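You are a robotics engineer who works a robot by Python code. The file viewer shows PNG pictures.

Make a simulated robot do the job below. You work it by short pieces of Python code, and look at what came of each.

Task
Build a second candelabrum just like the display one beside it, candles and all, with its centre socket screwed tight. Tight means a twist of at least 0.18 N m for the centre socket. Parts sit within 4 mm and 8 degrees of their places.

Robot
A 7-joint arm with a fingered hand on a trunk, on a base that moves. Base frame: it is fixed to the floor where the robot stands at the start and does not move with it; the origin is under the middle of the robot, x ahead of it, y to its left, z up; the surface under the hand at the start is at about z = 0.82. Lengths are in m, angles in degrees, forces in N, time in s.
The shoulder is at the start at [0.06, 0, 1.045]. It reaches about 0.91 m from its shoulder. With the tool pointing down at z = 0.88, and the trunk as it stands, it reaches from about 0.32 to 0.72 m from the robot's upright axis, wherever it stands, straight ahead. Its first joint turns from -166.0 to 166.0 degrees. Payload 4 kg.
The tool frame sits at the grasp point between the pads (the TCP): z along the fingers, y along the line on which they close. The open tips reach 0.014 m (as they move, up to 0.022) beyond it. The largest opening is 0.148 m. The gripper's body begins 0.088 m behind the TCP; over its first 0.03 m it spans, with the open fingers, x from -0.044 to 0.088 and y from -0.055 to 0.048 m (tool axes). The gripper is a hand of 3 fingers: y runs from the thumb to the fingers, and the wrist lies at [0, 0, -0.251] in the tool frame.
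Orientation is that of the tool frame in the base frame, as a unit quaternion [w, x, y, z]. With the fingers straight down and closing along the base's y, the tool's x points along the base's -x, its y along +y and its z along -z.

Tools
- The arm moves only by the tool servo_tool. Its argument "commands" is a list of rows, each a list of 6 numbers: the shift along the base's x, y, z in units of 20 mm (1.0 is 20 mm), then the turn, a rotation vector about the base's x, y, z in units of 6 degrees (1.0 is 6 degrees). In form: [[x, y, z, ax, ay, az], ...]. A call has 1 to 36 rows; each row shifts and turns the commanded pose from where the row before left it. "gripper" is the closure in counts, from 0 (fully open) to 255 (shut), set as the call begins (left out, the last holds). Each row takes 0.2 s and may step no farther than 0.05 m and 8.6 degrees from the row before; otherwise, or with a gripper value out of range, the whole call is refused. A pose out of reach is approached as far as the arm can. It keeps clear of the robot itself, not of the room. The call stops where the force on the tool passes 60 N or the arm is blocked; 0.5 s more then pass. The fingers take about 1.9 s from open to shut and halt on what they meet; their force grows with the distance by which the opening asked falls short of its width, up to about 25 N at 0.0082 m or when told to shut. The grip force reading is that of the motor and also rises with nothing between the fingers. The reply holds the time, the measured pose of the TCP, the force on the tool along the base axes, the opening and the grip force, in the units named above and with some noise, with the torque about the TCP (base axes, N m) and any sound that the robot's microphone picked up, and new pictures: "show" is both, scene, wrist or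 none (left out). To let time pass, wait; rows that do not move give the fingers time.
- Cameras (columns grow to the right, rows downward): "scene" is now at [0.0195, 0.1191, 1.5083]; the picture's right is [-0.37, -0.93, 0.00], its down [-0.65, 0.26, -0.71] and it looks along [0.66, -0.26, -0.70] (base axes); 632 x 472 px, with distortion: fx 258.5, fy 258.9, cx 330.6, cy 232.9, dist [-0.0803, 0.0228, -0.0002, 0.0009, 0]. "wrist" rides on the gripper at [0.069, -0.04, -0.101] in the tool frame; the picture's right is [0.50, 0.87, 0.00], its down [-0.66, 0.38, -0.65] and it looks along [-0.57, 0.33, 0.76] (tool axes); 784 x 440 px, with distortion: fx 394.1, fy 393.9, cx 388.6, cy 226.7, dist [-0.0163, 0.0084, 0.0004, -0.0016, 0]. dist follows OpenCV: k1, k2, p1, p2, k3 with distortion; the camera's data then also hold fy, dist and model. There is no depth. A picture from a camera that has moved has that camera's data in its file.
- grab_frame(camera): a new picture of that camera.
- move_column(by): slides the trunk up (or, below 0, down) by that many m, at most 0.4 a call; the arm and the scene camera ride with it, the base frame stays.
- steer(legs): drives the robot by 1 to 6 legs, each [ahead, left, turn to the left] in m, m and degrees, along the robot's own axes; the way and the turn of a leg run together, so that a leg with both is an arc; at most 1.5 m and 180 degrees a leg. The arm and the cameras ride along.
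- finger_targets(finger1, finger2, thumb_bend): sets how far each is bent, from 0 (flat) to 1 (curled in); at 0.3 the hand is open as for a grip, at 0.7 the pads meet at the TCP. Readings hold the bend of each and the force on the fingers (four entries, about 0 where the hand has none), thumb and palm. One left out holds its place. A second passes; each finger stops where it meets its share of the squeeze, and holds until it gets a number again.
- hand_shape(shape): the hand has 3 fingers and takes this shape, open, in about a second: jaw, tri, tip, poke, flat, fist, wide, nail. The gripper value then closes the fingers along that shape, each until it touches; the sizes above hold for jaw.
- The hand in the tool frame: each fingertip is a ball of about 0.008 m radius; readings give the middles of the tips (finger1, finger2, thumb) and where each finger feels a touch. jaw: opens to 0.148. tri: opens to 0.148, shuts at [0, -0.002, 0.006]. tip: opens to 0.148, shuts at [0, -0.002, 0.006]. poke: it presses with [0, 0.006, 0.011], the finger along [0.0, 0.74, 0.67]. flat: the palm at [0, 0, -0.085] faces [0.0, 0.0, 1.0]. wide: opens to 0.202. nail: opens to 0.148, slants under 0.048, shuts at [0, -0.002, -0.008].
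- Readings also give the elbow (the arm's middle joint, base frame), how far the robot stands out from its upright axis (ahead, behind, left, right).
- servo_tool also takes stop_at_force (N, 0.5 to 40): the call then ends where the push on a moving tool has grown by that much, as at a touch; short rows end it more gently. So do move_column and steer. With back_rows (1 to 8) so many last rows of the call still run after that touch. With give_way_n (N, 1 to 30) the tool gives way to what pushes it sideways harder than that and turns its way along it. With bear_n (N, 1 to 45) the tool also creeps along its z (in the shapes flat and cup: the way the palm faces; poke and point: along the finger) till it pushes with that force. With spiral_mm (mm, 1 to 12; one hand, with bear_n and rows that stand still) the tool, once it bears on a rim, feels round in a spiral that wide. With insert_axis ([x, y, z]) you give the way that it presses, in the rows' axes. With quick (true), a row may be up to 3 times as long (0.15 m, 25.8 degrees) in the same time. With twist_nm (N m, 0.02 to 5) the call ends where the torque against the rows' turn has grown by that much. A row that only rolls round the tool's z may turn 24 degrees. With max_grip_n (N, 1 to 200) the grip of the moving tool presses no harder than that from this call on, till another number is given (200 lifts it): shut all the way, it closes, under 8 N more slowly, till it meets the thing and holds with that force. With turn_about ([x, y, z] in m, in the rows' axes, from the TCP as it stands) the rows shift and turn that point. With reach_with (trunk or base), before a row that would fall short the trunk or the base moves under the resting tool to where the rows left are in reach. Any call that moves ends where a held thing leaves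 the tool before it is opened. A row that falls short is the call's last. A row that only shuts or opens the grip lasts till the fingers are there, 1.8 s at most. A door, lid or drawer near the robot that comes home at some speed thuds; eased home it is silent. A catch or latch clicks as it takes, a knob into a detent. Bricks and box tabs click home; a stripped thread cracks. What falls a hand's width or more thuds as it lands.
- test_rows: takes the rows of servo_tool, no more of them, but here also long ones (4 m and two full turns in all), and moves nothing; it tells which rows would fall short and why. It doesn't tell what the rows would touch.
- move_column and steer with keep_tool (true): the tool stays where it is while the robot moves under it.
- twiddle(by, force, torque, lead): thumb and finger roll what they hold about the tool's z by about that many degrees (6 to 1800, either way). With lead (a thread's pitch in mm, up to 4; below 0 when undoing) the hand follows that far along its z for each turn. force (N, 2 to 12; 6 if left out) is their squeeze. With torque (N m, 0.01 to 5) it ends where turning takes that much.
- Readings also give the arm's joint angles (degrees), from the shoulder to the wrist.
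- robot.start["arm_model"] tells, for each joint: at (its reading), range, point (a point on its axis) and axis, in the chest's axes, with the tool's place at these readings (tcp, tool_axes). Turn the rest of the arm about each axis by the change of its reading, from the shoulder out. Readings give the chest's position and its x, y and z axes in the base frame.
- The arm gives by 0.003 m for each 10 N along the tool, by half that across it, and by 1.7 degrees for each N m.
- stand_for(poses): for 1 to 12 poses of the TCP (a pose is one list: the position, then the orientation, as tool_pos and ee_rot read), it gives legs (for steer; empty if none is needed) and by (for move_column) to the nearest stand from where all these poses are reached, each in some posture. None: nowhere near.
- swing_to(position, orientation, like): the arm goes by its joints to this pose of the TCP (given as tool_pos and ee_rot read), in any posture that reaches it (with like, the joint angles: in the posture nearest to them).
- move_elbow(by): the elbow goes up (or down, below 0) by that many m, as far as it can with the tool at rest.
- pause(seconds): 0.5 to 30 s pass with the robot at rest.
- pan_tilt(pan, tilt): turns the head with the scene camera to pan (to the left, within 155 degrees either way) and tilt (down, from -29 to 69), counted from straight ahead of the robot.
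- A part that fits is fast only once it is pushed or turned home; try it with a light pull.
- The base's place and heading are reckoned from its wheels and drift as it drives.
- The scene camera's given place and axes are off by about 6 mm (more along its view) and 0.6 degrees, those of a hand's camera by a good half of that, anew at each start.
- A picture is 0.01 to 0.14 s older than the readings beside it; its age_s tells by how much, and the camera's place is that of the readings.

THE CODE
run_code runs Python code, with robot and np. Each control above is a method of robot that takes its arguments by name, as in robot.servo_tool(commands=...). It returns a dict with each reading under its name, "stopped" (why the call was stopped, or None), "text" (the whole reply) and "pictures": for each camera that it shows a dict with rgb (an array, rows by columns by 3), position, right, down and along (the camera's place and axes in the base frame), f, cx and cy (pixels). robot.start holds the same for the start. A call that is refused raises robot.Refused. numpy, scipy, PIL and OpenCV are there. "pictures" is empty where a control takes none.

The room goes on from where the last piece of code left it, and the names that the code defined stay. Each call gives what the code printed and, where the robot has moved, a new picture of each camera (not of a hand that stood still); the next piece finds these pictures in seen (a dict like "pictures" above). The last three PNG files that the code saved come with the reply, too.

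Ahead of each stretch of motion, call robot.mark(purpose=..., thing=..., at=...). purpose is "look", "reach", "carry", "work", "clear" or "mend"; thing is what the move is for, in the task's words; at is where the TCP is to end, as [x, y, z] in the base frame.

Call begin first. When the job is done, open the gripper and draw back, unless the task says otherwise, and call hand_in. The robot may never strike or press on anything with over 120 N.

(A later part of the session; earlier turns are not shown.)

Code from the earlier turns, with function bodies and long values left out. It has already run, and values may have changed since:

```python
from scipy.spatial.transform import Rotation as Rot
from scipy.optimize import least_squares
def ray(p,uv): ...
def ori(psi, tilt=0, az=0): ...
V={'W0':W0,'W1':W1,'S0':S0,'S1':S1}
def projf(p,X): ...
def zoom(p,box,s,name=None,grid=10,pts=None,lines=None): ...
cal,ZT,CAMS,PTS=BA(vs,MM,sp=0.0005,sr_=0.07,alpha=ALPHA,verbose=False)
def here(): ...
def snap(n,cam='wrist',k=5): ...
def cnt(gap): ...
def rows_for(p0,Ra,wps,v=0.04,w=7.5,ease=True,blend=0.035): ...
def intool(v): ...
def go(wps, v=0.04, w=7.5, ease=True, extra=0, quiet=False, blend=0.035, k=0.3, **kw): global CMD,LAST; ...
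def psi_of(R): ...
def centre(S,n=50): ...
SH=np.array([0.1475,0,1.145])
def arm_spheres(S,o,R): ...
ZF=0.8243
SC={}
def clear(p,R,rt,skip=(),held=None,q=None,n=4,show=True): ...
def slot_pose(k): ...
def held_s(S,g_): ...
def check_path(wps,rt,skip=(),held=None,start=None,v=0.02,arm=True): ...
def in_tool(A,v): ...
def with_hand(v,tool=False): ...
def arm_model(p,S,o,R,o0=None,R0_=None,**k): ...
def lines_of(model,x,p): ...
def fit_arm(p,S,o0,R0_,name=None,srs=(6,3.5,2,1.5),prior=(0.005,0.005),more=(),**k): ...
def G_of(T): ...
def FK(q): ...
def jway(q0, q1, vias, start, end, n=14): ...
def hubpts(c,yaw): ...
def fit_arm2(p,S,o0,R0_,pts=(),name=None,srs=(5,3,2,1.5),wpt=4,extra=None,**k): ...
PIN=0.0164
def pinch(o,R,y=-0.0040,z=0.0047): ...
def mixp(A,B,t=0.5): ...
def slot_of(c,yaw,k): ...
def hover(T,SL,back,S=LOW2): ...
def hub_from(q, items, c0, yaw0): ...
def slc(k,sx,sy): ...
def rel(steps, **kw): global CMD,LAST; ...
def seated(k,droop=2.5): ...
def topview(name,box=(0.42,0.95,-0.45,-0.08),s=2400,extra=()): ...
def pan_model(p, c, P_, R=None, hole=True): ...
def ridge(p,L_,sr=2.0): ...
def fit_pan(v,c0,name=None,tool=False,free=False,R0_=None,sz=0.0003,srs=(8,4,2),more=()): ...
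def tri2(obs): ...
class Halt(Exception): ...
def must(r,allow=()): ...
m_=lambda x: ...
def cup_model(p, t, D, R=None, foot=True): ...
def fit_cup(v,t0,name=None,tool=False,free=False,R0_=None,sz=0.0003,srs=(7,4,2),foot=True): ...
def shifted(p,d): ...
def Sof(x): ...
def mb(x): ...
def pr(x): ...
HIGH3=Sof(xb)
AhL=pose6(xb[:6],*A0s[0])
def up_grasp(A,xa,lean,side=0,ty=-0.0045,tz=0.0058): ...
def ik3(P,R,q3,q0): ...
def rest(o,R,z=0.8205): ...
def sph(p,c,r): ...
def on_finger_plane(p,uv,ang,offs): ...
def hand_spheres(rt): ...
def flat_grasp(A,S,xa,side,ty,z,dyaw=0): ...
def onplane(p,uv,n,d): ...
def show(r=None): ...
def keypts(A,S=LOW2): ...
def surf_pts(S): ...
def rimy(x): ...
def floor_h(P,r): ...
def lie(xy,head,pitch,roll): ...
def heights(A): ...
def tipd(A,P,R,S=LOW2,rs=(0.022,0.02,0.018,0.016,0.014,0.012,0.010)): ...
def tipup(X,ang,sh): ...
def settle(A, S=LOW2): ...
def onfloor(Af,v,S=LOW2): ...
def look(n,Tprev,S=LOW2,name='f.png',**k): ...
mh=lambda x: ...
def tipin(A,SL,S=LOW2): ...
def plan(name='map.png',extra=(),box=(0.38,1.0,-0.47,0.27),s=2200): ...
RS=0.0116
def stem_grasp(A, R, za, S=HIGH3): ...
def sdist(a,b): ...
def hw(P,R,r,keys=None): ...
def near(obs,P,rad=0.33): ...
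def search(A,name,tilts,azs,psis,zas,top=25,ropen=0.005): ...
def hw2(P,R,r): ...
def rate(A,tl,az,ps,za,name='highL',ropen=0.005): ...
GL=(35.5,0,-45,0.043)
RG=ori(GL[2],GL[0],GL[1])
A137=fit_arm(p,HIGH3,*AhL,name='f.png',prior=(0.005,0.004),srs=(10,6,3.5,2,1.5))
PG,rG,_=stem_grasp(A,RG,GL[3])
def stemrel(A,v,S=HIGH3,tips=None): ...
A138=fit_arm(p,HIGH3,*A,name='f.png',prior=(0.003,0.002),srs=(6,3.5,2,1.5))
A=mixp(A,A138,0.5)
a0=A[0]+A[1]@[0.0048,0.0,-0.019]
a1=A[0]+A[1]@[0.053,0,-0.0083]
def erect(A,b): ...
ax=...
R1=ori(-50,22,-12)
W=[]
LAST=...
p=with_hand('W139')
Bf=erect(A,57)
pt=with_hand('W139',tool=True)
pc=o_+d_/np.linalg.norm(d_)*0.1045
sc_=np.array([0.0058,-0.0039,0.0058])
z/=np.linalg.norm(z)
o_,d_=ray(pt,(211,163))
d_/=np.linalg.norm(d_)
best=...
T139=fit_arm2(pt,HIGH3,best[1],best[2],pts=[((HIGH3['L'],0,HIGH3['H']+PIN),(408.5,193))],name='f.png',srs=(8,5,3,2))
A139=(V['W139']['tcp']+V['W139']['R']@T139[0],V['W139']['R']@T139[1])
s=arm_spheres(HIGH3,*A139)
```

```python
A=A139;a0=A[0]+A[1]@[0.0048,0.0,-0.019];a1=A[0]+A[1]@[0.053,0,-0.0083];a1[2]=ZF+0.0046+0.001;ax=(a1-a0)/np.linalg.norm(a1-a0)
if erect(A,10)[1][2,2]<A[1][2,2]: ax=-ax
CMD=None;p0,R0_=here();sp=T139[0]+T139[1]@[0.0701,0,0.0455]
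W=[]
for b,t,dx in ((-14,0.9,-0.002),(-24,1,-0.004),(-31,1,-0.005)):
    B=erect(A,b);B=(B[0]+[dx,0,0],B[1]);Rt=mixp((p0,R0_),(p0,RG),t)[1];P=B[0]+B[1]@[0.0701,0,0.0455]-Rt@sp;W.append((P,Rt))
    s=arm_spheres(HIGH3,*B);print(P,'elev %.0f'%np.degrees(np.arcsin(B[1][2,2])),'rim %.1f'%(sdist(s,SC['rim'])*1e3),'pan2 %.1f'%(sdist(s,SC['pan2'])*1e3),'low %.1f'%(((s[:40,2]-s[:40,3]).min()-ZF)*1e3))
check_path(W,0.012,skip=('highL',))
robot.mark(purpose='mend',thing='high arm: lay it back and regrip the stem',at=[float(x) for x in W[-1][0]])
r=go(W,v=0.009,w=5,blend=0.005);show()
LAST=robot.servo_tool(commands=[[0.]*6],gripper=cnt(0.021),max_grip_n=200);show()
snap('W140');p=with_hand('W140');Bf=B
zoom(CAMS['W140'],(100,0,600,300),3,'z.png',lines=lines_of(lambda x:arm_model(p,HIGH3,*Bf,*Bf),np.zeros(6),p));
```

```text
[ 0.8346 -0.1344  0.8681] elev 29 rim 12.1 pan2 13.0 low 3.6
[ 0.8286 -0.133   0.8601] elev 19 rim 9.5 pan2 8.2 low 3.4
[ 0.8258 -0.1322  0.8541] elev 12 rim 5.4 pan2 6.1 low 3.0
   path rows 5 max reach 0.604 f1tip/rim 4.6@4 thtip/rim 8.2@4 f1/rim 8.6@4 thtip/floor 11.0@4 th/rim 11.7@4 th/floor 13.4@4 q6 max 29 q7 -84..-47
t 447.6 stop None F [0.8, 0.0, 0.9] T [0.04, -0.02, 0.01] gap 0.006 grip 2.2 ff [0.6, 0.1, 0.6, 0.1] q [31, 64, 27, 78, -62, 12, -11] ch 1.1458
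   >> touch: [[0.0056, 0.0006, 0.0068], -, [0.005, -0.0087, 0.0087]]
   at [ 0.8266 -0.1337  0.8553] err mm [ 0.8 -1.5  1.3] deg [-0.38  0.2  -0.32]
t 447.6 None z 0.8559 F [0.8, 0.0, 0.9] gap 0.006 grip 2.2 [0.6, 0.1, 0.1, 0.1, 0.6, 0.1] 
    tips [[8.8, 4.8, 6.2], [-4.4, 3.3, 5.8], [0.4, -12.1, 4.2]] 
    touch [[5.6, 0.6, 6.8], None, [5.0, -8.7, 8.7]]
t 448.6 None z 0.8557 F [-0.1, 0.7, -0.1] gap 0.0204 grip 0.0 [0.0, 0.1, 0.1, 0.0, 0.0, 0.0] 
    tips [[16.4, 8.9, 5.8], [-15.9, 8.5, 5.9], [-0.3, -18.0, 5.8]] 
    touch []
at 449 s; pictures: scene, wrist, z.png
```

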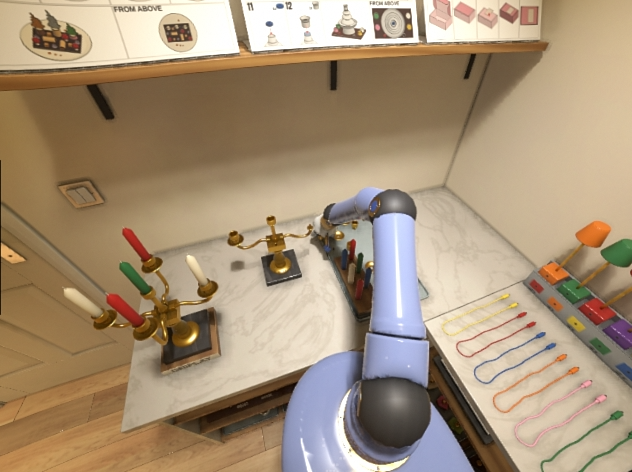

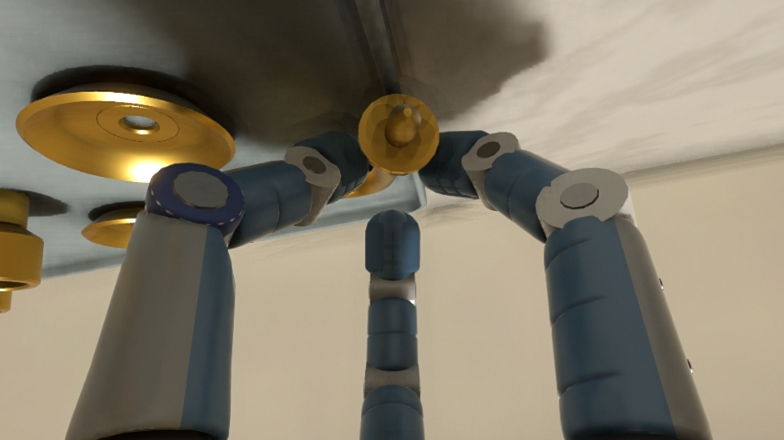

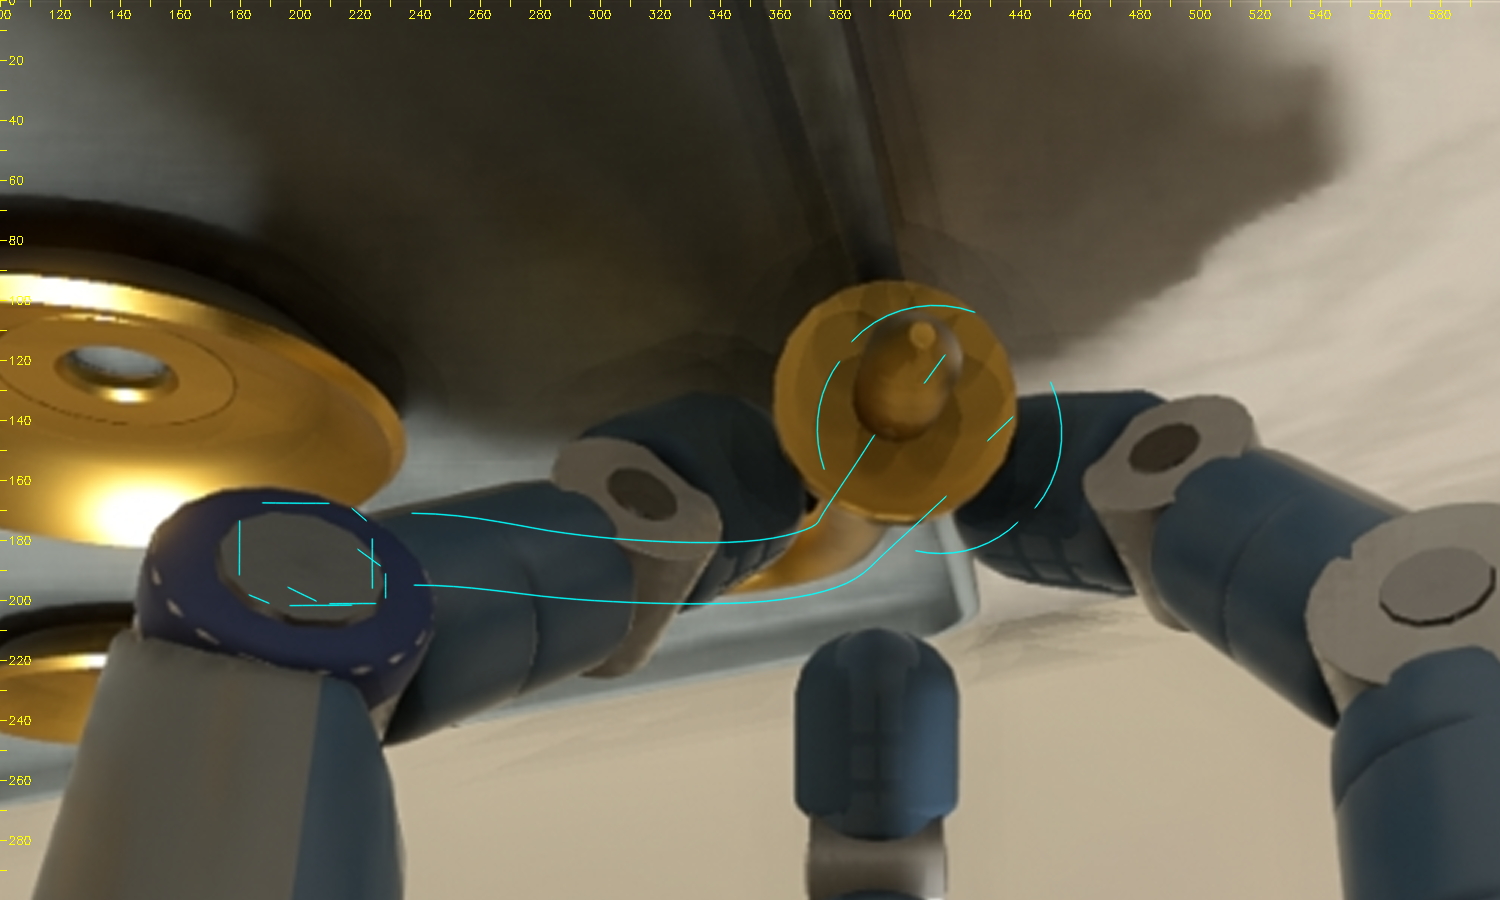

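```python
def floorc(o,R):
    c,_=centre(HIGH3,40);w=o+c@R.T
    return np.array([(w[:,2].min()-0.0046-ZF)/0.0003,(min((o+R@[sx*0.0048,sy*0.0027,-0.0204])[2] for sx in(-1,1) for sy in (-1,1))-ZF)/0.0006])
B0=(Bf[0]+[0,0,-0.003],Bf[1])
A140=fit_arm2(p,HIGH3,*B0,pts=[((HIGH3['L'],0,HIGH3['H']+PIN),(407.5,111)),((HIGH3['L'],0,HIGH3['H']),(398.5,133.5))],name='f.png',srs=(8,5,3,2),extra=floorc)
print(A140[0],A140[1].round(3),floorc(*A140));s=arm_spheres(HIGH3,*A140);print('rim %.1f'%(sdist(s,SC['rim'])*1e3),'plate',A140[0]+A140[1]@[0.07,0,0.0731]);stemrel(A140,'W140')
A=A140;SC['highL']=s
O=np.array([rate(A,tl,az,ps,za) for tl in (35,40,45) for az in (-10,0,10) for ps in range(-60,-19,8) for za in (0.040,0.043,0.046,0.049)])
sc=O[:,0]+10*np.minimum(O[:,7:11].min(1),0.5)
print('margin tilt az psi za r reach rim arm armopen floor phi');print(O[np.argsort(-sc)[:10]].round(1));print(rate(A,*GL).round(1))
```

```text
arm fit: shift mm [ 9.73 -0.1   3.4 ] turn [-3.16  0.89  6.04] med px 0.28 pts [-0.3  0.1  0.3 -0.6  0.6 -0.2]
[ 0.8469 -0.2113  0.8305] [[ 0.284 -0.189 -0.94 ]
 [ 0.959  0.072  0.275]
 [ 0.015 -0.979  0.201]] [ 2.4979 -0.9922]
rim 1.1 plate [ 0.7981 -0.124   0.8463]
    f1 z_arm 49.8 gap 5.3 ang -19
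    f2 z_arm 28.8 gap 11.9 ang -92
    th z_arm 46.2 gap 4.0 ang -170
    stem vs tool axis 44.8 deg tenon az -121
margin tilt az psi za r reach rim arm armopen floor phi
[[  38.2   45.     0.   -52.    49.    12.7  523.2    1.3    0.4    3.5    0.6 -129.5]
 [  38.2   45.     0.   -52.    46.    12.7  526.2    0.5    2.2    4.7    0.  -129.5]
 [  40.6   45.     0.   -44.    49.    12.7  523.2    0.3   -0.3    2.4    1.6 -121.5]
 [  31.1   40.     0.   -52.    46.    12.9  538.6    0.9    2.     4.3    1.2 -128.6]
 [  38.    45.    10.   -44.    46.    12.9  537.5    1.    -0.2    2.1   -0.3 -124. ]
 [  31.1   40.     0.   -52.    49.    12.9  535.6    1.8    0.4    2.8    1.8 -128.6]
 [  40.6   45.     0.   -44.    46.    12.7  526.2   -0.6    1.     3.7    1.  -121.5]
 [  30.2   40.    10.   -44.    46.    13.1  548.6    1.4    0.4    2.6    1.  -122.5]
 [  30.2   40.    10.   -44.    43.    13.1  551.6    0.5    1.9    4.1    0.4 -122.5]
 [  33.4   40.     0.   -44.    46.    12.9  538.6   -0.1    1.4    3.7    2.2 -120.6]]
[  25.2   35.5    0.   -45.    43.    13.1  554.5   -0.2    3.9    5.9    2.6 -120.9]
at 449 s; pictures: f.png
```

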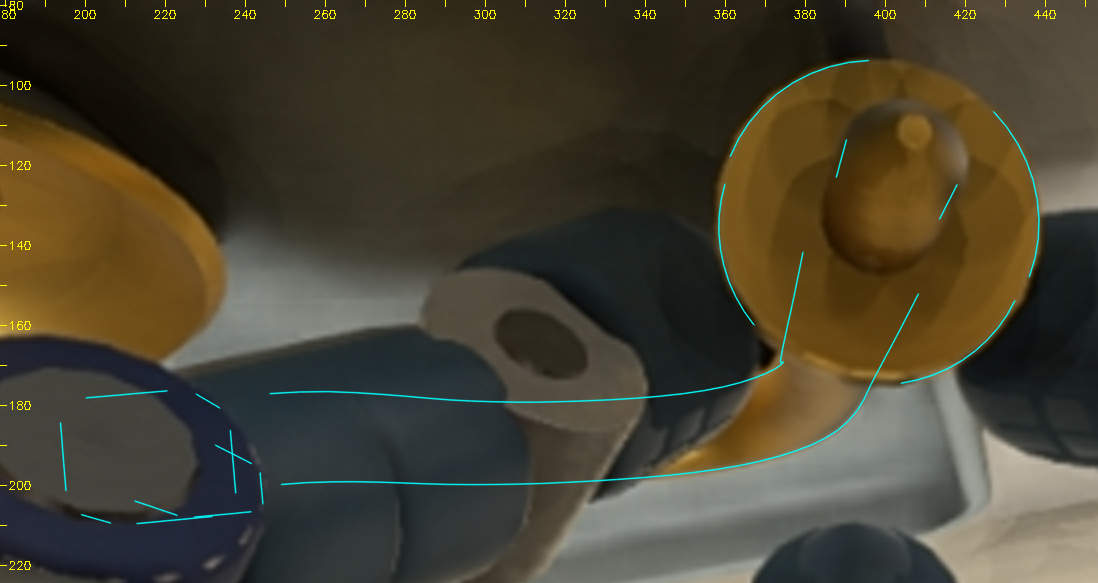

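```python
A=(A140[0]-[0.0004,0,0.0006],A140[1]);SC['highL']=arm_spheres(HIGH3,*A)
GL=(44,2,-46,0.047);print(rate(A,*GL).round(1))
RG=ori(GL[2],GL[0],GL[1]);PG,rG,_=stem_grasp(A,RG,GL[3]);qn=np.array(LAST['joint angles'],float)
clear(PG,RG,0.0185,skip=('highL',),q=ik3(PG,RG,qn[2],qn),n=10)
CMD=None;p0,R0_=here();W=[((p0+PG)/2+[0,0,0.002],mixp((p0,R0_),(PG,RG),0.7)[1]),(PG,RG)]
check_path(W,0.0185,arm=False)
robot.mark(purpose='reach',thing='high arm for the far slot',at=[float(x) for x in PG])
r=go(W,v=0.004,w=3,blend=0.003,extra=1);show()
snap('W141');p=with_hand('W141')
A141=fit_arm2(p,HIGH3,*A,name='f.png',srs=(6,4,3,2),extra=floorc);stemrel(A141,'W141');stemrel(A,'W141')
```

```text
[  38.    44.     2.   -46.    47.    12.8  529.    -0.1    0.8    3.3    0.3 -123.9]
   reach 0.529 q [ 34  65  28  87  19  -9 -94] thtip/floor -1.2 th/floor 0.3 f1tip/rim 2.5 f1/rim 6.7 thtip/rim 7.4 th/rim 9.1 f1tip/floor 9.4 f1/floor 11.3 th/pan2 12.4 f2tip/rim 12.7
   path rows 3 max reach 0.547 thtip/floor -1.2@2 th/floor 0.3@2 thtip/highL 1.4@1 f2tip/highL 2.4@2 f1tip/rim 2.5@2 f1/highL 2.5@2 
t 450.6 stop None F [0.1, 0.1, 1.5] T [-0.04, -0.01, 0.03] gap 0.0215 grip 0.0 ff [0.1, 0.0, 2.4, 0.0] q [12, 60, -3, 87, -52, -18, -1] ch 1.1454
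   >> touch: [-, -, [0.0048, -0.0193, 0.0141]]
   at [ 0.8182 -0.1302  0.8457] err mm [-0.5  0.9 -0.3] deg [-0.03 -0.35  0.26]
t 450.6 None z 0.846 F [0.1, 0.1, 1.5] gap 0.0215 grip 0.0 [0.1, 0.0, 0.0, 0.1, 2.4, 0.0] 
    tips [[16.4, 8.9, 5.8], [-15.9, 8.5, 5.9], [-0.6, -16.9, 4.0]] 
    touch [None, None, [4.8, -19.3, 14.1]]
  arm fit: shift mm [-5.12 -1.71  1.12] turn [-1.25  0.47 -2.41] med px 0.15 pts [ 0. -0.]
    f1 z_arm 55.0 gap 6.6 ang 10
    f2 z_arm 35.5 gap 4.4 ang -88
    th z_arm 49.8 gap 2.4 ang 152
    stem vs tool axis 38.5 deg tenon az -123
    f1 z_arm 55.5 gap 6.1 ang 13
    f2 z_arm 36.7 gap 3.6 ang -92
    th z_arm 51.7 gap 3.5 ang 152
    stem vs tool axis 37.5 deg tenon az -124
at 451 s; pictures: scene, wrist, f.png
```

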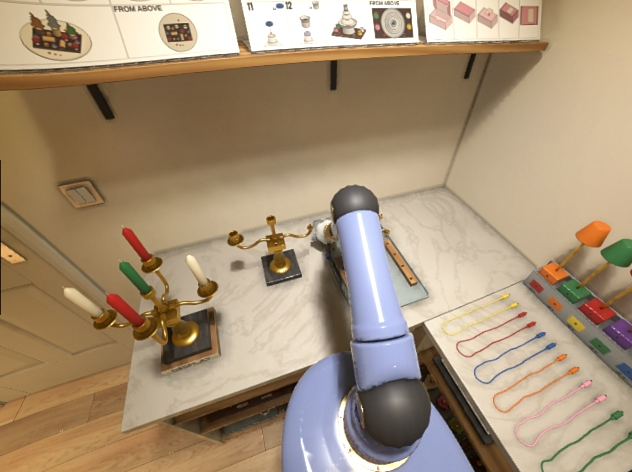

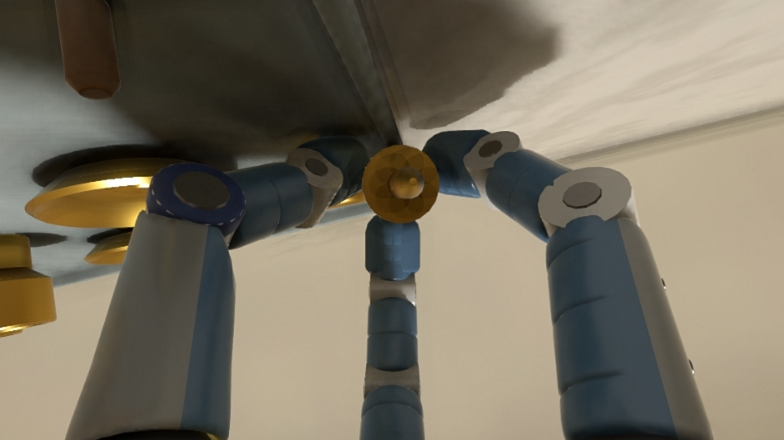

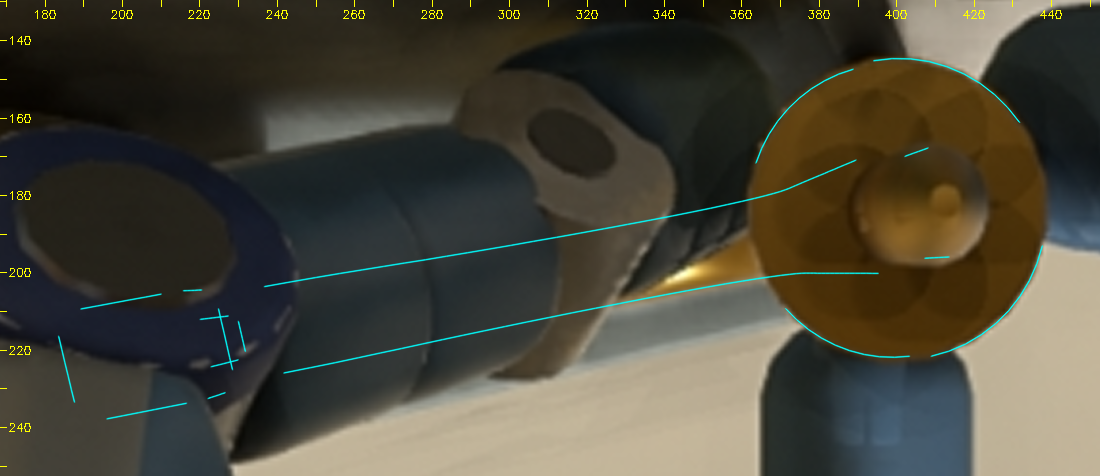

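```python
A=mixp(A,A141,0.5)
LAST=robot.servo_tool(commands=[[0.]*6]*3,gripper=244);show();stemrel(A,'W141',tips=LAST['fingertips'])
a0=A[0]+A[1]@[0.0048,0.0,-0.019];a1=A[0]+A[1]@[0.053,0,-0.0083];ax=(a1-a0)/np.linalg.norm(a1-a0)
if erect(A,10)[1][2,2]<A[1][2,2]: ax=-ax
ZA=0.047;W=[]
for b in (10,20,30):
    B=erect(A,b);Rt=mixp((PG,RG),(PG,ori(-46,41,-4)),b/30)[1];P,r_,m=stem_grasp(B,Rt,ZA);W.append((P,Rt))
    print(P,'r %.1f m %.0f elev %.0f az %.0f misal %.0f'%(r_*1e3,m,np.degrees(np.arcsin(B[1][2,2])),np.degrees(np.arctan2(B[1][1,2],B[1][0,2])),np.degrees(np.arccos(-B[1][:,2]@Rt[:,2]))))
check_path(W,0.013,skip=('highL',),arm=False)
```

```text
t 451.8 None z 0.8459 F [0.0, -0.2, 0.5] gap 0.0104 grip 8.9 [5.8, 7.0, 0.0, 0.0, 7.0, 0.0] 
    tips [[10.2, 5.9, 5.3], [-11.1, 7.2, 5.6], [0.2, -11.5, 4.7]] 
    touch [[5.7, 2.6, 3.3], [-9.7, 3.5, 13.4], [1.3, -5.7, 5.2]]
    f1 z_arm 52.5 gap 0.1 ang 6
    f2 z_arm 39.4 gap 0.6 ang -83
    th z_arm 49.8 gap -2.4 ang 150
    stem vs tool axis 38.0 deg tenon az -123
[ 0.8203 -0.1317  0.8534] r 12.3 m 49 elev 21 az 162 misal 29
[ 0.8241 -0.1324  0.8609] r 12.0 m 56 elev 31 az 162 misal 21
[ 0.8292 -0.1332  0.8678] r 11.8 m 57 elev 41 az 160 misal 14
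   path rows 2 max reach 0.539 f1tip/rim 7.7@0 thtip/rim 10.0@0 f1/rim 11.2@0 th/rim 12.9@0 thtip/floor 13.1@0 th/floor 14.8@0
at 452 s; pictures: scene, wrist
```

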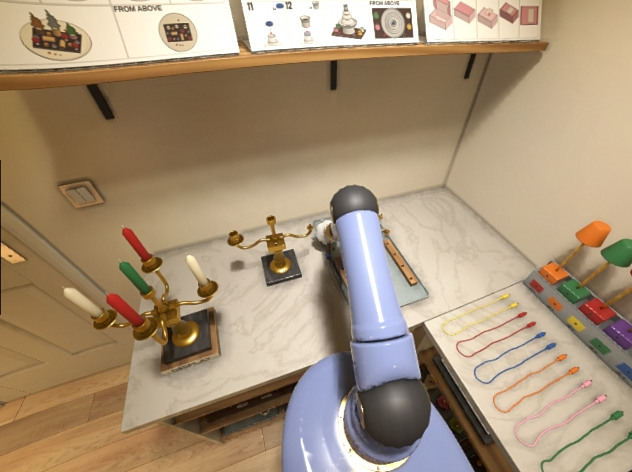

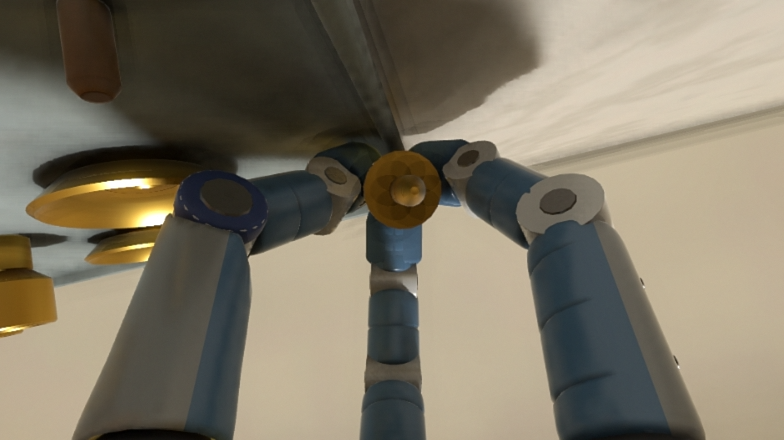

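```python
CMD=None
robot.mark(purpose='carry',thing='high arm: stand it up in the fingers',at=[float(x) for x in W[-1][0]])
r=go(W,v=0.007,w=4,blend=0.005);show()
snap('W142');p=with_hand('W142');Bf=erect(A,30)
zoom(CAMS['W142'],(100,0,600,340),3,'z.png',lines=lines_of(lambda x:arm_model(p,HIGH3,*Bf,*Bf),np.zeros(6),p));
```

```text
t 453.3 stop None F [-0.3, -0.2, -1.3] T [-0.02, -0.01, 0.01] gap 0.0113 grip 10.0 ff [7.1, 5.3, 8.6, 0.0] q [15, 58, 3, 84, -60, -5, 2] ch 1.1454
   >> touch: [[0.0043, 0.0017, 0.0042], [-0.0047, 0.0019, 0.0062], [0.0, -0.0063, 0.0049]]
   at [ 0.8288 -0.1335  0.8669] err mm [-0.3 -0.3 -1. ] deg [0.11 0.19 0.12]
t 453.3 None z 0.8665 F [-0.3, -0.2, -1.3] gap 0.0113 grip 10.0 [7.1, 5.3, 0.1, 0.1, 8.6, 0.0] 
    tips [[9.2, 5.1, 4.1], [-8.9, 4.4, 3.4], [0.2, -11.5, 4.7]] 
    touch [[4.3, 1.7, 4.2], [-4.7, 1.9, 6.2], [0.0, -6.3, 4.9]]
at 453 s; pictures: scene, wrist, z.png
```

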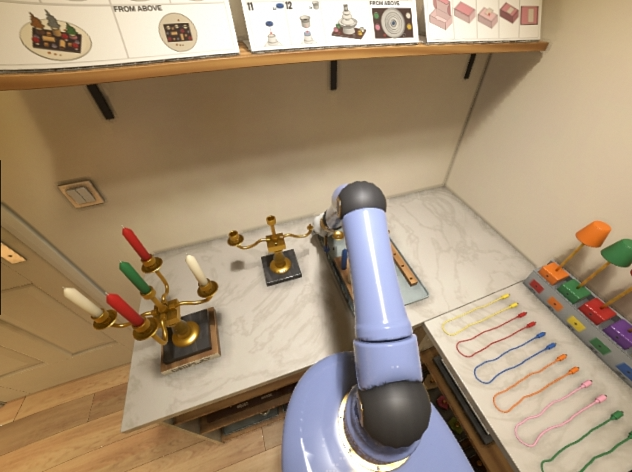

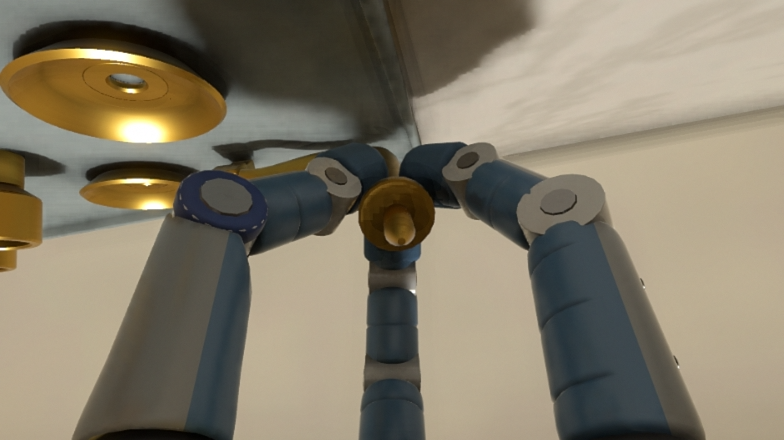

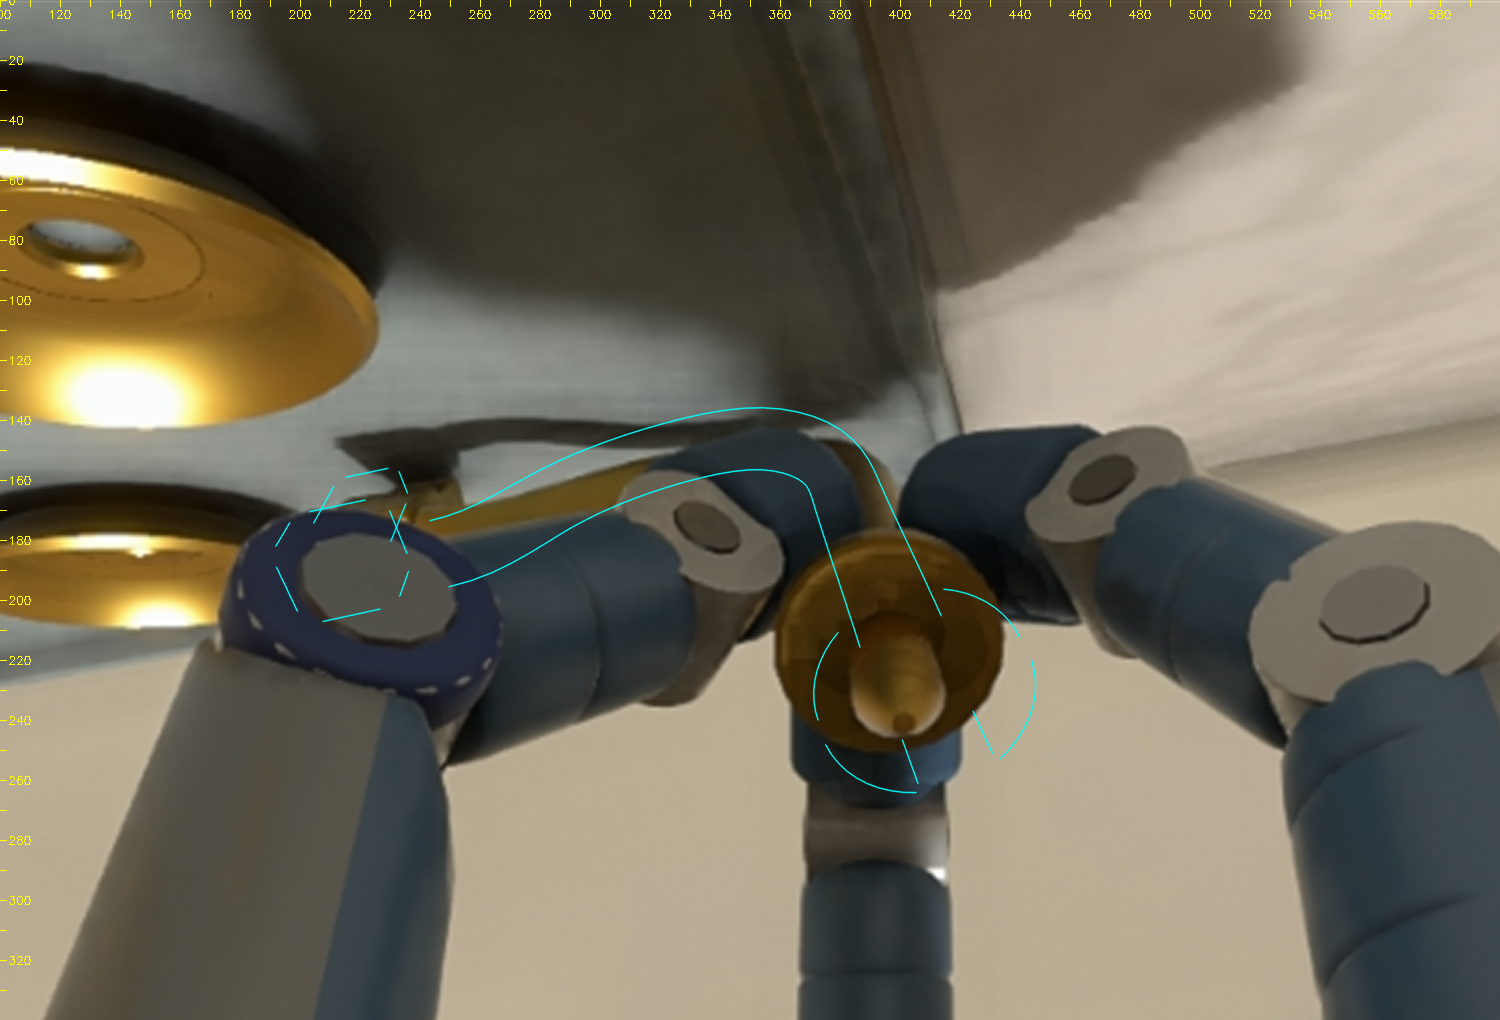

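```python
def fit_stem(v,T0,pin,plate=None,name='f.png',srs=(8,5,3,2),wc=1.,more=(),**k):
    pt=with_hand(v,tool=True);tc=np.mean([t for t in LAST['touch'] if t],0) if len([t for t in LAST.get('touch') or [] if t])==3 else np.array([0,0,0.005])
    def ex(o,R):
        l=(tc-o)@R;return wc*np.array([l[0]-0.0701,l[1]])/0.0005
    pts=([((HIGH3['L'],0,HIGH3['H']+PIN),pin)] if pin else [])+([((HIGH3['L'],0,HIGH3['H']),plate)] if plate else [])+list(more)
    T=fit_arm2(pt,HIGH3,*T0,pts=pts,name=name,srs=srs,extra=ex,**k);Aw=(V[v]['tcp']+V[v]['R']@T[0],V[v]['R']@T[1]);stemrel(Aw,v)
    s=arm_spheres(HIGH3,*Aw);print('   belly %.1f tenon %.1f elev %.0f'%(((s[:40,2]-s[:40,3]).min()-ZF)*1e3,((Aw[0]+Aw[1]@[0,0,-0.0204])[2]-ZF)*1e3,np.degrees(np.arcsin(Aw[1][2,2]))),'z_arm in tool',T[1][:,2].round(3))
    return Aw,T
def turn_at(T,w,c=np.array([0,-0.001,0.005])):
    Q=Rot.from_rotvec(np.radians(w)).as_matrix();return c+Q@(T[0]-c),Q@T[1]
T0=in_tool(Bf,'W142');pt=intool('W142')
def pre(T0,pt,items):
    def f(x):
        T_=turn_at(T0,x[:3]);o=T_[0]+T_[1][:,2]*x[3]*1e-3
        return np.concatenate([projf(pt,o+T_[1]@np.array(a))[0]-uv for a,uv in items]+[x*0.05])
    x=least_squares(f,np.zeros(4)).x;T_=turn_at(T0,x[:3]);print('   pre',x.round(1),f(x)[:-4].round(1));return T_[0]+T_[1][:,2]*x[3]*1e-3,T_[1]
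T0=pre(T0,pt,[((0.0699,0,0.0731+PIN),(401.5,241)),((0.0699,0,0.0731),(397,214)),((0.0074,0.0058,0.0134),(238,167))])
A142,T142=fit_stem('W142',T0,(401.5,241),(397,214))
```

```text
pre [-8.5 -2.2  0.8 -8.2] [ 1.7 -0.7  0.6  1.3  1.7 -0.4]
  arm fit: shift mm [ 2.27 -0.33 -6.64] turn [-2.04 -1.55 -0.45] med px 0.24 pts [-0.3 -0.1 -0.5  2.  -0.4 -0.5]
    f1 z_arm 50.3 gap -1.8 ang 14
    f2 z_arm 45.7 gap -0.3 ang -99
    th z_arm 48.8 gap -1.1 ang 150
    stem vs tool axis 18.1 deg tenon az -126
   belly 3.3 tenon 1.3 elev 32 z_arm in tool [ 0.293 -0.105 -0.95 ]
at 453 s; pictures: f.png
```

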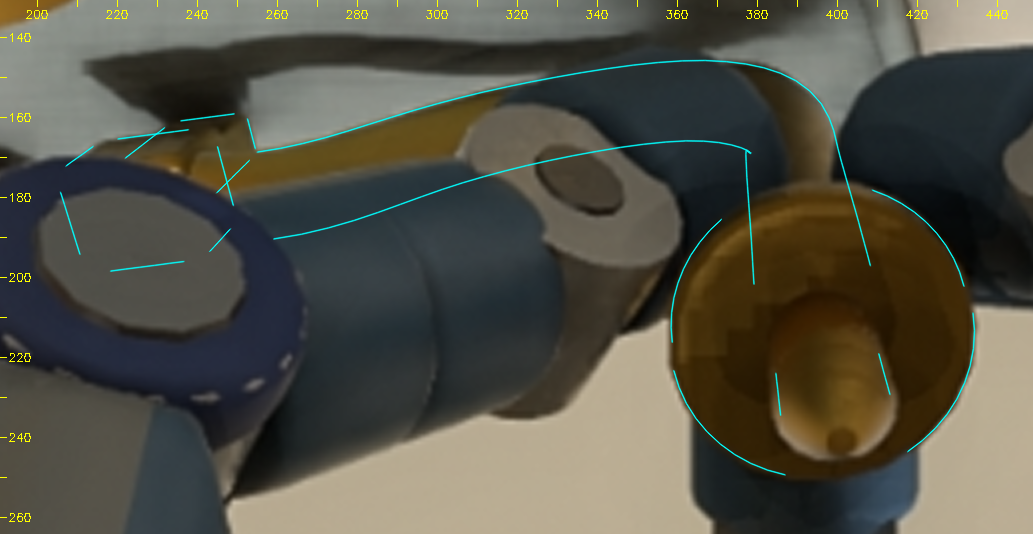

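```python
A=A142;a0=A[0]+A[1]@[0.0048,0.0,-0.019];a1=A[0]+A[1]@[0.053,0,-0.0083];a0[2]-=0.001;a1[2]-=0.003;ax=(a1-a0)/np.linalg.norm(a1-a0)
if erect(A,10)[1][2,2]<A[1][2,2]: ax=-ax
CMD=None;p0,R0_=here();ZA=0.048;W=[];R1=ori(-52,28,-18)
for b in (12,24,36):
    B=erect(A,b);Rt=mixp((p0,R0_),(p0,R1),(b/36)**2)[1];P=B[0]+B[1]@[0.0701,0,ZA]-Rt@[0,-0.001,0.005]-[0.0001*b,0,0];W.append((P,Rt))
    print(P,'elev %.0f az %.0f misal %.0f'%(np.degrees(np.arcsin(B[1][2,2])),np.degrees(np.arctan2(B[1][1,2],B[1][0,2])),np.degrees(np.arccos(-B[1][:,2]@Rt[:,2]))))
check_path(W,0.012,skip=('highL',),arm=False)
robot.mark(purpose='carry',thing='high arm: stand it up in the fingers',at=[float(x) for x in W[-1][0]])
r=go(W,v=0.008,w=4,blend=0.005);show();must(r)
LAST=robot.servo_tool(commands=[[0.]*6]*3,gripper=253);show()
snap('W143');pt=with_hand('W143',tool=True);T0=in_tool(B,'W143')
zoom(pt,(100,0,600,340),3,'z.png',lines=lines_of(lambda x:arm_model(pt,HIGH3,*T0,*T0),np.zeros(6),pt));
```

```text
[ 0.8343 -0.1333  0.8749] elev 44 az 167 misal 9
[ 0.8424 -0.1339  0.8818] elev 56 az 165 misal 3
[ 0.8521 -0.1343  0.8867] elev 67 az 160 misal 5
   path rows 4 max reach 0.602 wrist/low2 18.6@0 f1tip/rim 27.2@0 thtip/rim 28.2@0 f1/rim 29.9@0 th/rim 31.3@0 cam/low2 31.8@3 
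t 455.6 stop None F [0.3, 0.1, -0.6] T [0.04, 0.0, -0.03] gap 0.0109 grip 11.8 ff [8.3, 6.3, 10.6, 0.0] q [25, 67, 33, 62, -57, 36, -14] ch 1.1457
   >> touch: [[0.0054, 0.0017, 0.0042], [-0.004, 0.0019, 0.0045], [0.0006, -0.0052, 0.0047]]
   at [ 0.853  -0.1342  0.8871] err mm [0.9 0.1 0.5] deg [-0.03  0.13  0.16]
t 455.6 None z 0.8876 F [0.3, 0.1, -0.6] gap 0.0109 grip 11.8 [8.3, 6.3, 0.1, 0.0, 10.6, 0.0] 
    tips [[10.5, 4.2, 4.1], [-7.5, 5.0, 3.9], [0.2, -11.5, 4.7]] 
    touch [[5.4, 1.7, 4.2], [-4.0, 1.9, 4.5], [0.6, -5.2, 4.7]]
t 456.4 None z 0.8876 F [0.3, -1.1, -0.5] gap 0.0111 grip 25.1 [20.1, 17.8, 0.1, 0.0, 21.9, 0.0] 
    tips [[9.7, 3.0, 4.3], [-7.8, 4.3, 3.4], [0.2, -9.9, 4.0]] 
    touch [[5.2, 2.2, 4.3], [-4.7, 2.1, 4.1], [0.2, -4.3, 4.7]]
at 456 s; pictures: scene, wrist, z.png
```

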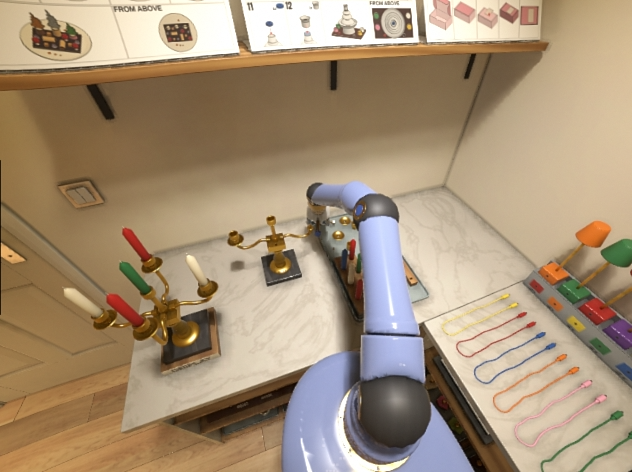

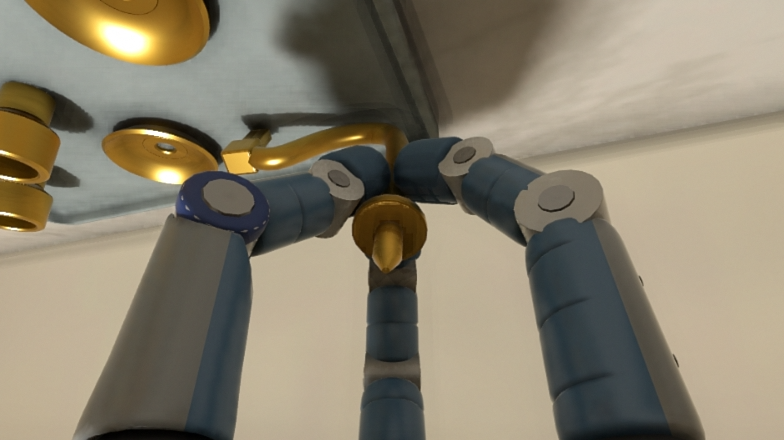

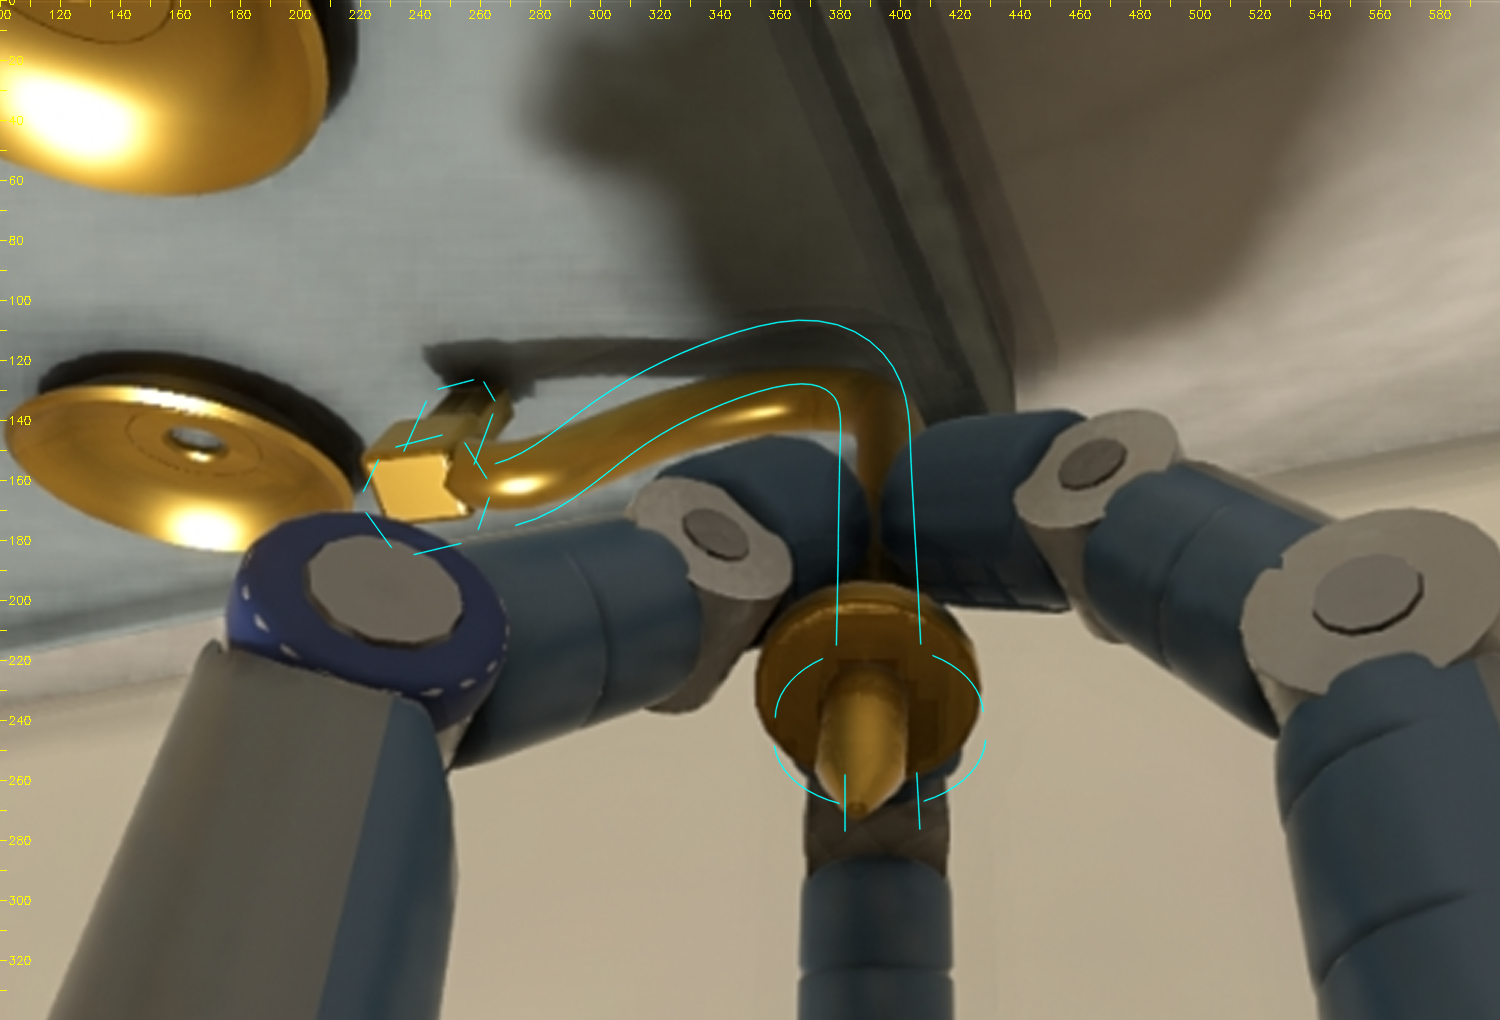

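```python
T0=pre(T0,pt,[((0.0699,0,0.0731+PIN),(385.5,270)),((0.0699,0,0.0731),(389.5,229)),((0.0008,0,0.0134),(239,162.5))])
A143,T143=fit_stem('W143',T0,(385.5,270),None,srs=(6,4,3,2))
SL0=slot_pose(0);T=T143
Ph,Rh,dh=hover(T,SL0,0.0,S=HIGH3);print(Ph,Rh[:,2].round(3),psi_of(Rh),dh,'reach',np.linalg.norm(Ph-0.251*Rh[:,2]-SH))
```

```text
pre [-6.7 -6.1  7.7 -4. ] [ 1.3 -1.5 -0.6  2.5  0.8 -0.4]
  arm fit: shift mm [ 2.24  0.26 -4.72] turn [-2.33 -1.73  0.79] med px 0.24 pts [ 0.  -0.1 -0.2 -0.5]
    f1 z_arm 48.7 gap -2.5 ang 32
    f2 z_arm 48.2 gap -1.5 ang -100
    th z_arm 49.6 gap -2.0 ang 149
    stem vs tool axis 7.1 deg tenon az -127
   belly 7.1 tenon 1.6 elev 55 z_arm in tool [ 0.073 -0.1   -0.992]
[0.8134 0.0536 1.0496] [-0.022  0.122 -0.992] -133.9 [-0.4185 -0.2562 -0.8714] reach 0.6890556115168234
at 456 s; pictures: f.png
```

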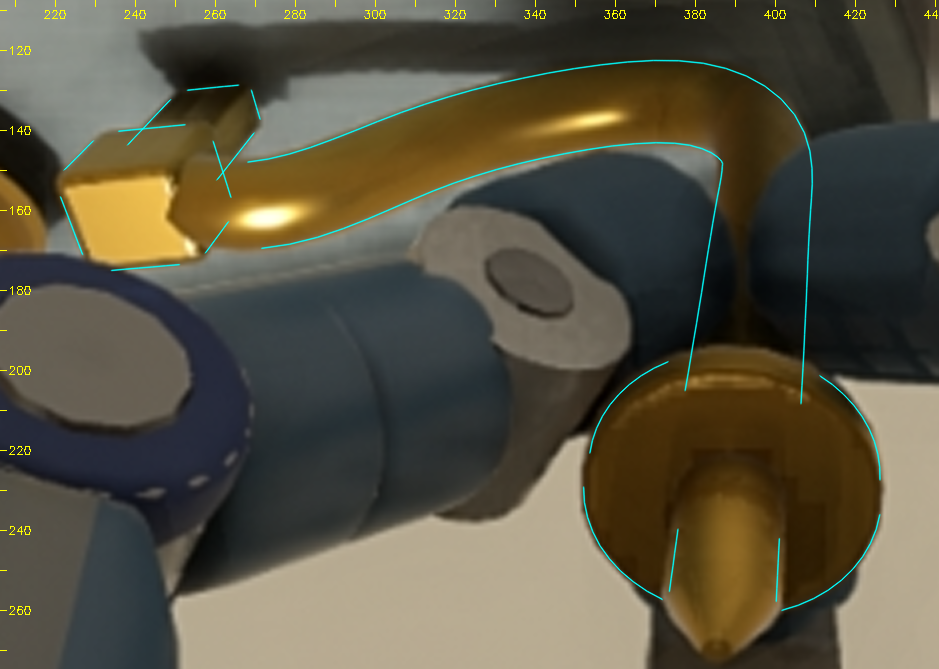

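```python
def lean_pose(T,SL,pitch,dz,dx=0,S=HIGH3):
    # the arm pitched (block end low) about its tenon's tip, which stands dz over the mouth
    Ra=SL[1]@Rot.from_rotvec([0,-np.radians(pitch),0]).as_matrix();tip=SL[0]+SL[1]@[dx,0,dz];o=tip+Ra@[0,0,S['tz']];R=Ra@T[1].T
    return o-R@T[0],R
Tg=turn_at(T143,[0,0,0])
# expect part of the sideways lean to relax on the way
Pp,Rp=lean_pose(T143,SL0,7.5,0.012,0.002);print(Pp,Rp[:,2].round(3),np.linalg.norm(Pp-0.251*Rp[:,2]-SH))
Rp=mixp((Pp,Rp),(Pp,ori(psi_of(Rp),6.5,0)),0.5)[1];print(Rp[:,2].round(3),np.linalg.norm(Pp-0.251*Rp[:,2]-SH))
CMD=None;p0,R0_=here();hs=held_s(HIGH3,G_of(T143))
W=[(p0+[-0.004,0.001,0.03],mixp((p0,R0_),(Pp,Rp),0.08)[1]),(np.array([0.828,-0.105,1.01]),mixp((p0,R0_),(Pp,Rp),0.45)[1]),(np.array([0.812,-0.01,1.082]),mixp((p0,R0_),(Pp,Rp),0.85)[1]),(Pp+[0,0,0.008],Rp),(Pp,Rp)]
check_path(W,0.0105,skip=('highL',),held=hs)
rows=rows_for(p0,R0_,W,v=0.028,w=7,ease=True);print(len(rows));print(robot.test_rows(commands=rows)['text'][:300])
```

```text
[0.8053 0.0546 1.0701] [ 0.107  0.107 -0.988] 0.6547869441284484
[ 0.11   0.054 -0.992] 0.6550275792746342
   path rows 22 max reach 0.657 cam/low2 -0.2@3 held/socket 6.8@21 held/hub 11.9@21 held/floor 16.3@0 held/low2 18.7@21 held/low4 23.9@21 q6 max 83 q7 -31..46
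14
every row is in reach
fingertips at the last pose, as now bent (base frame): [[0.814, 0.06, 1.068], [0.803, 0.046, 1.067], [0.798, 0.061, 1.066]]
at 456 s; pictures: scene, wrist
```

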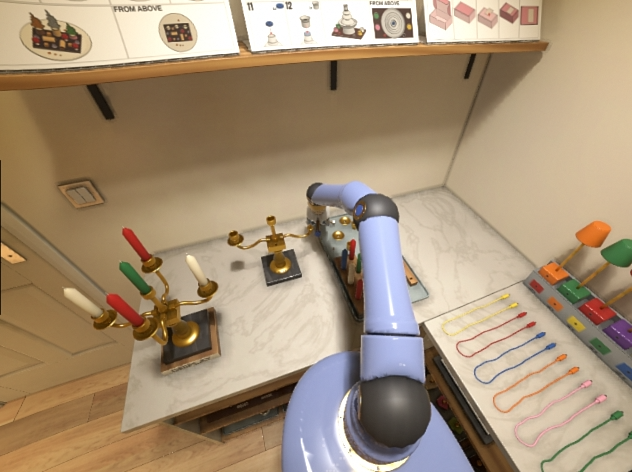

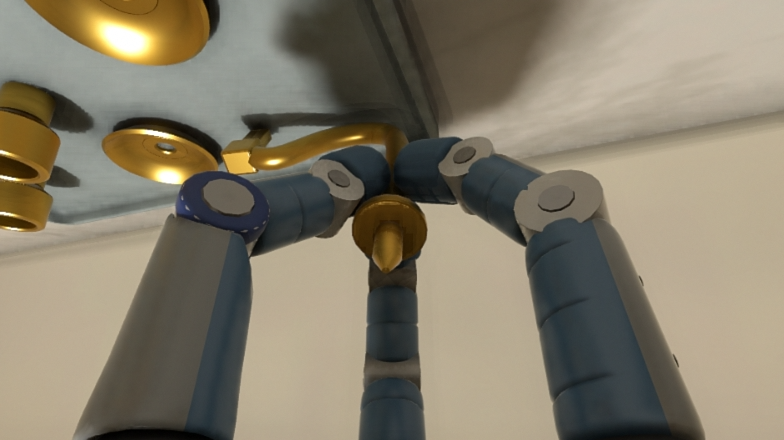

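```python
W=[(p0+[-0.004,-0.012,0.032],ori(-56,19,-12)),(np.array([0.832,-0.135,1.01]),ori(-80,14,-8)),(np.array([0.814,-0.02,1.085]),ori(-122,9,3)),(Pp+[0,0,0.008],Rp),(Pp,Rp)]
check_path(W,0.0105,skip=('highL',),held=hs)
robot.mark(purpose='carry',thing='high arm to the far slot of the hub',at=[0.8146,0.055,1.031])
r=go(W,v=0.026,w=7,ease=True,extra=1);show()
snap('W144');pt=with_hand('W144',tool=True)
zoom(pt,(100,0,600,340),3,'z.png',lines=lines_of(lambda x:arm_model(pt,HIGH3,*T143,*T143),np.zeros(6),pt));
```

```text
path rows 23 max reach 0.656 held/socket 6.8@22 held/floor 9.6@0 held/hub 11.9@22 held/low2 18.7@22 cam/low2 19.6@2 held/rim 21.6@0 q6 max 83 q7 -38..46
t 460.1 stop None F [-0.2, -0.2, -0.7] T [0.0, 0.0, -0.03] gap 0.0112 grip 25.5 ff [21.9, 21.0, 22.5, 0.1] q [5, 62, 37, 30, -30, 85, 55] ch 1.1462
   >> touch: [[0.0054, 0.0032, 0.0041], [-0.004, 0.003, 0.0041], [0.0003, -0.0043, 0.0034]]
   at [0.8049 0.0544 1.0706] err mm [-0.4 -0.2  0.6] deg [-0.    0.35  0.11]
t 460.1 None z 1.0705 F [-0.2, -0.2, -0.7] gap 0.0112 grip 25.5 [21.9, 21.0, 0.1, 0.1, 22.5, 0.1] 
    tips [[9.5, 3.4, 3.8], [-8.1, 5.2, 3.9], [0.2, -9.4, 3.9]] 
    touch [[5.4, 3.2, 4.1], [-4.0, 3.0, 4.1], [0.3, -4.3, 3.4]]
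at 460 s; pictures: scene, wrist, z.png
```

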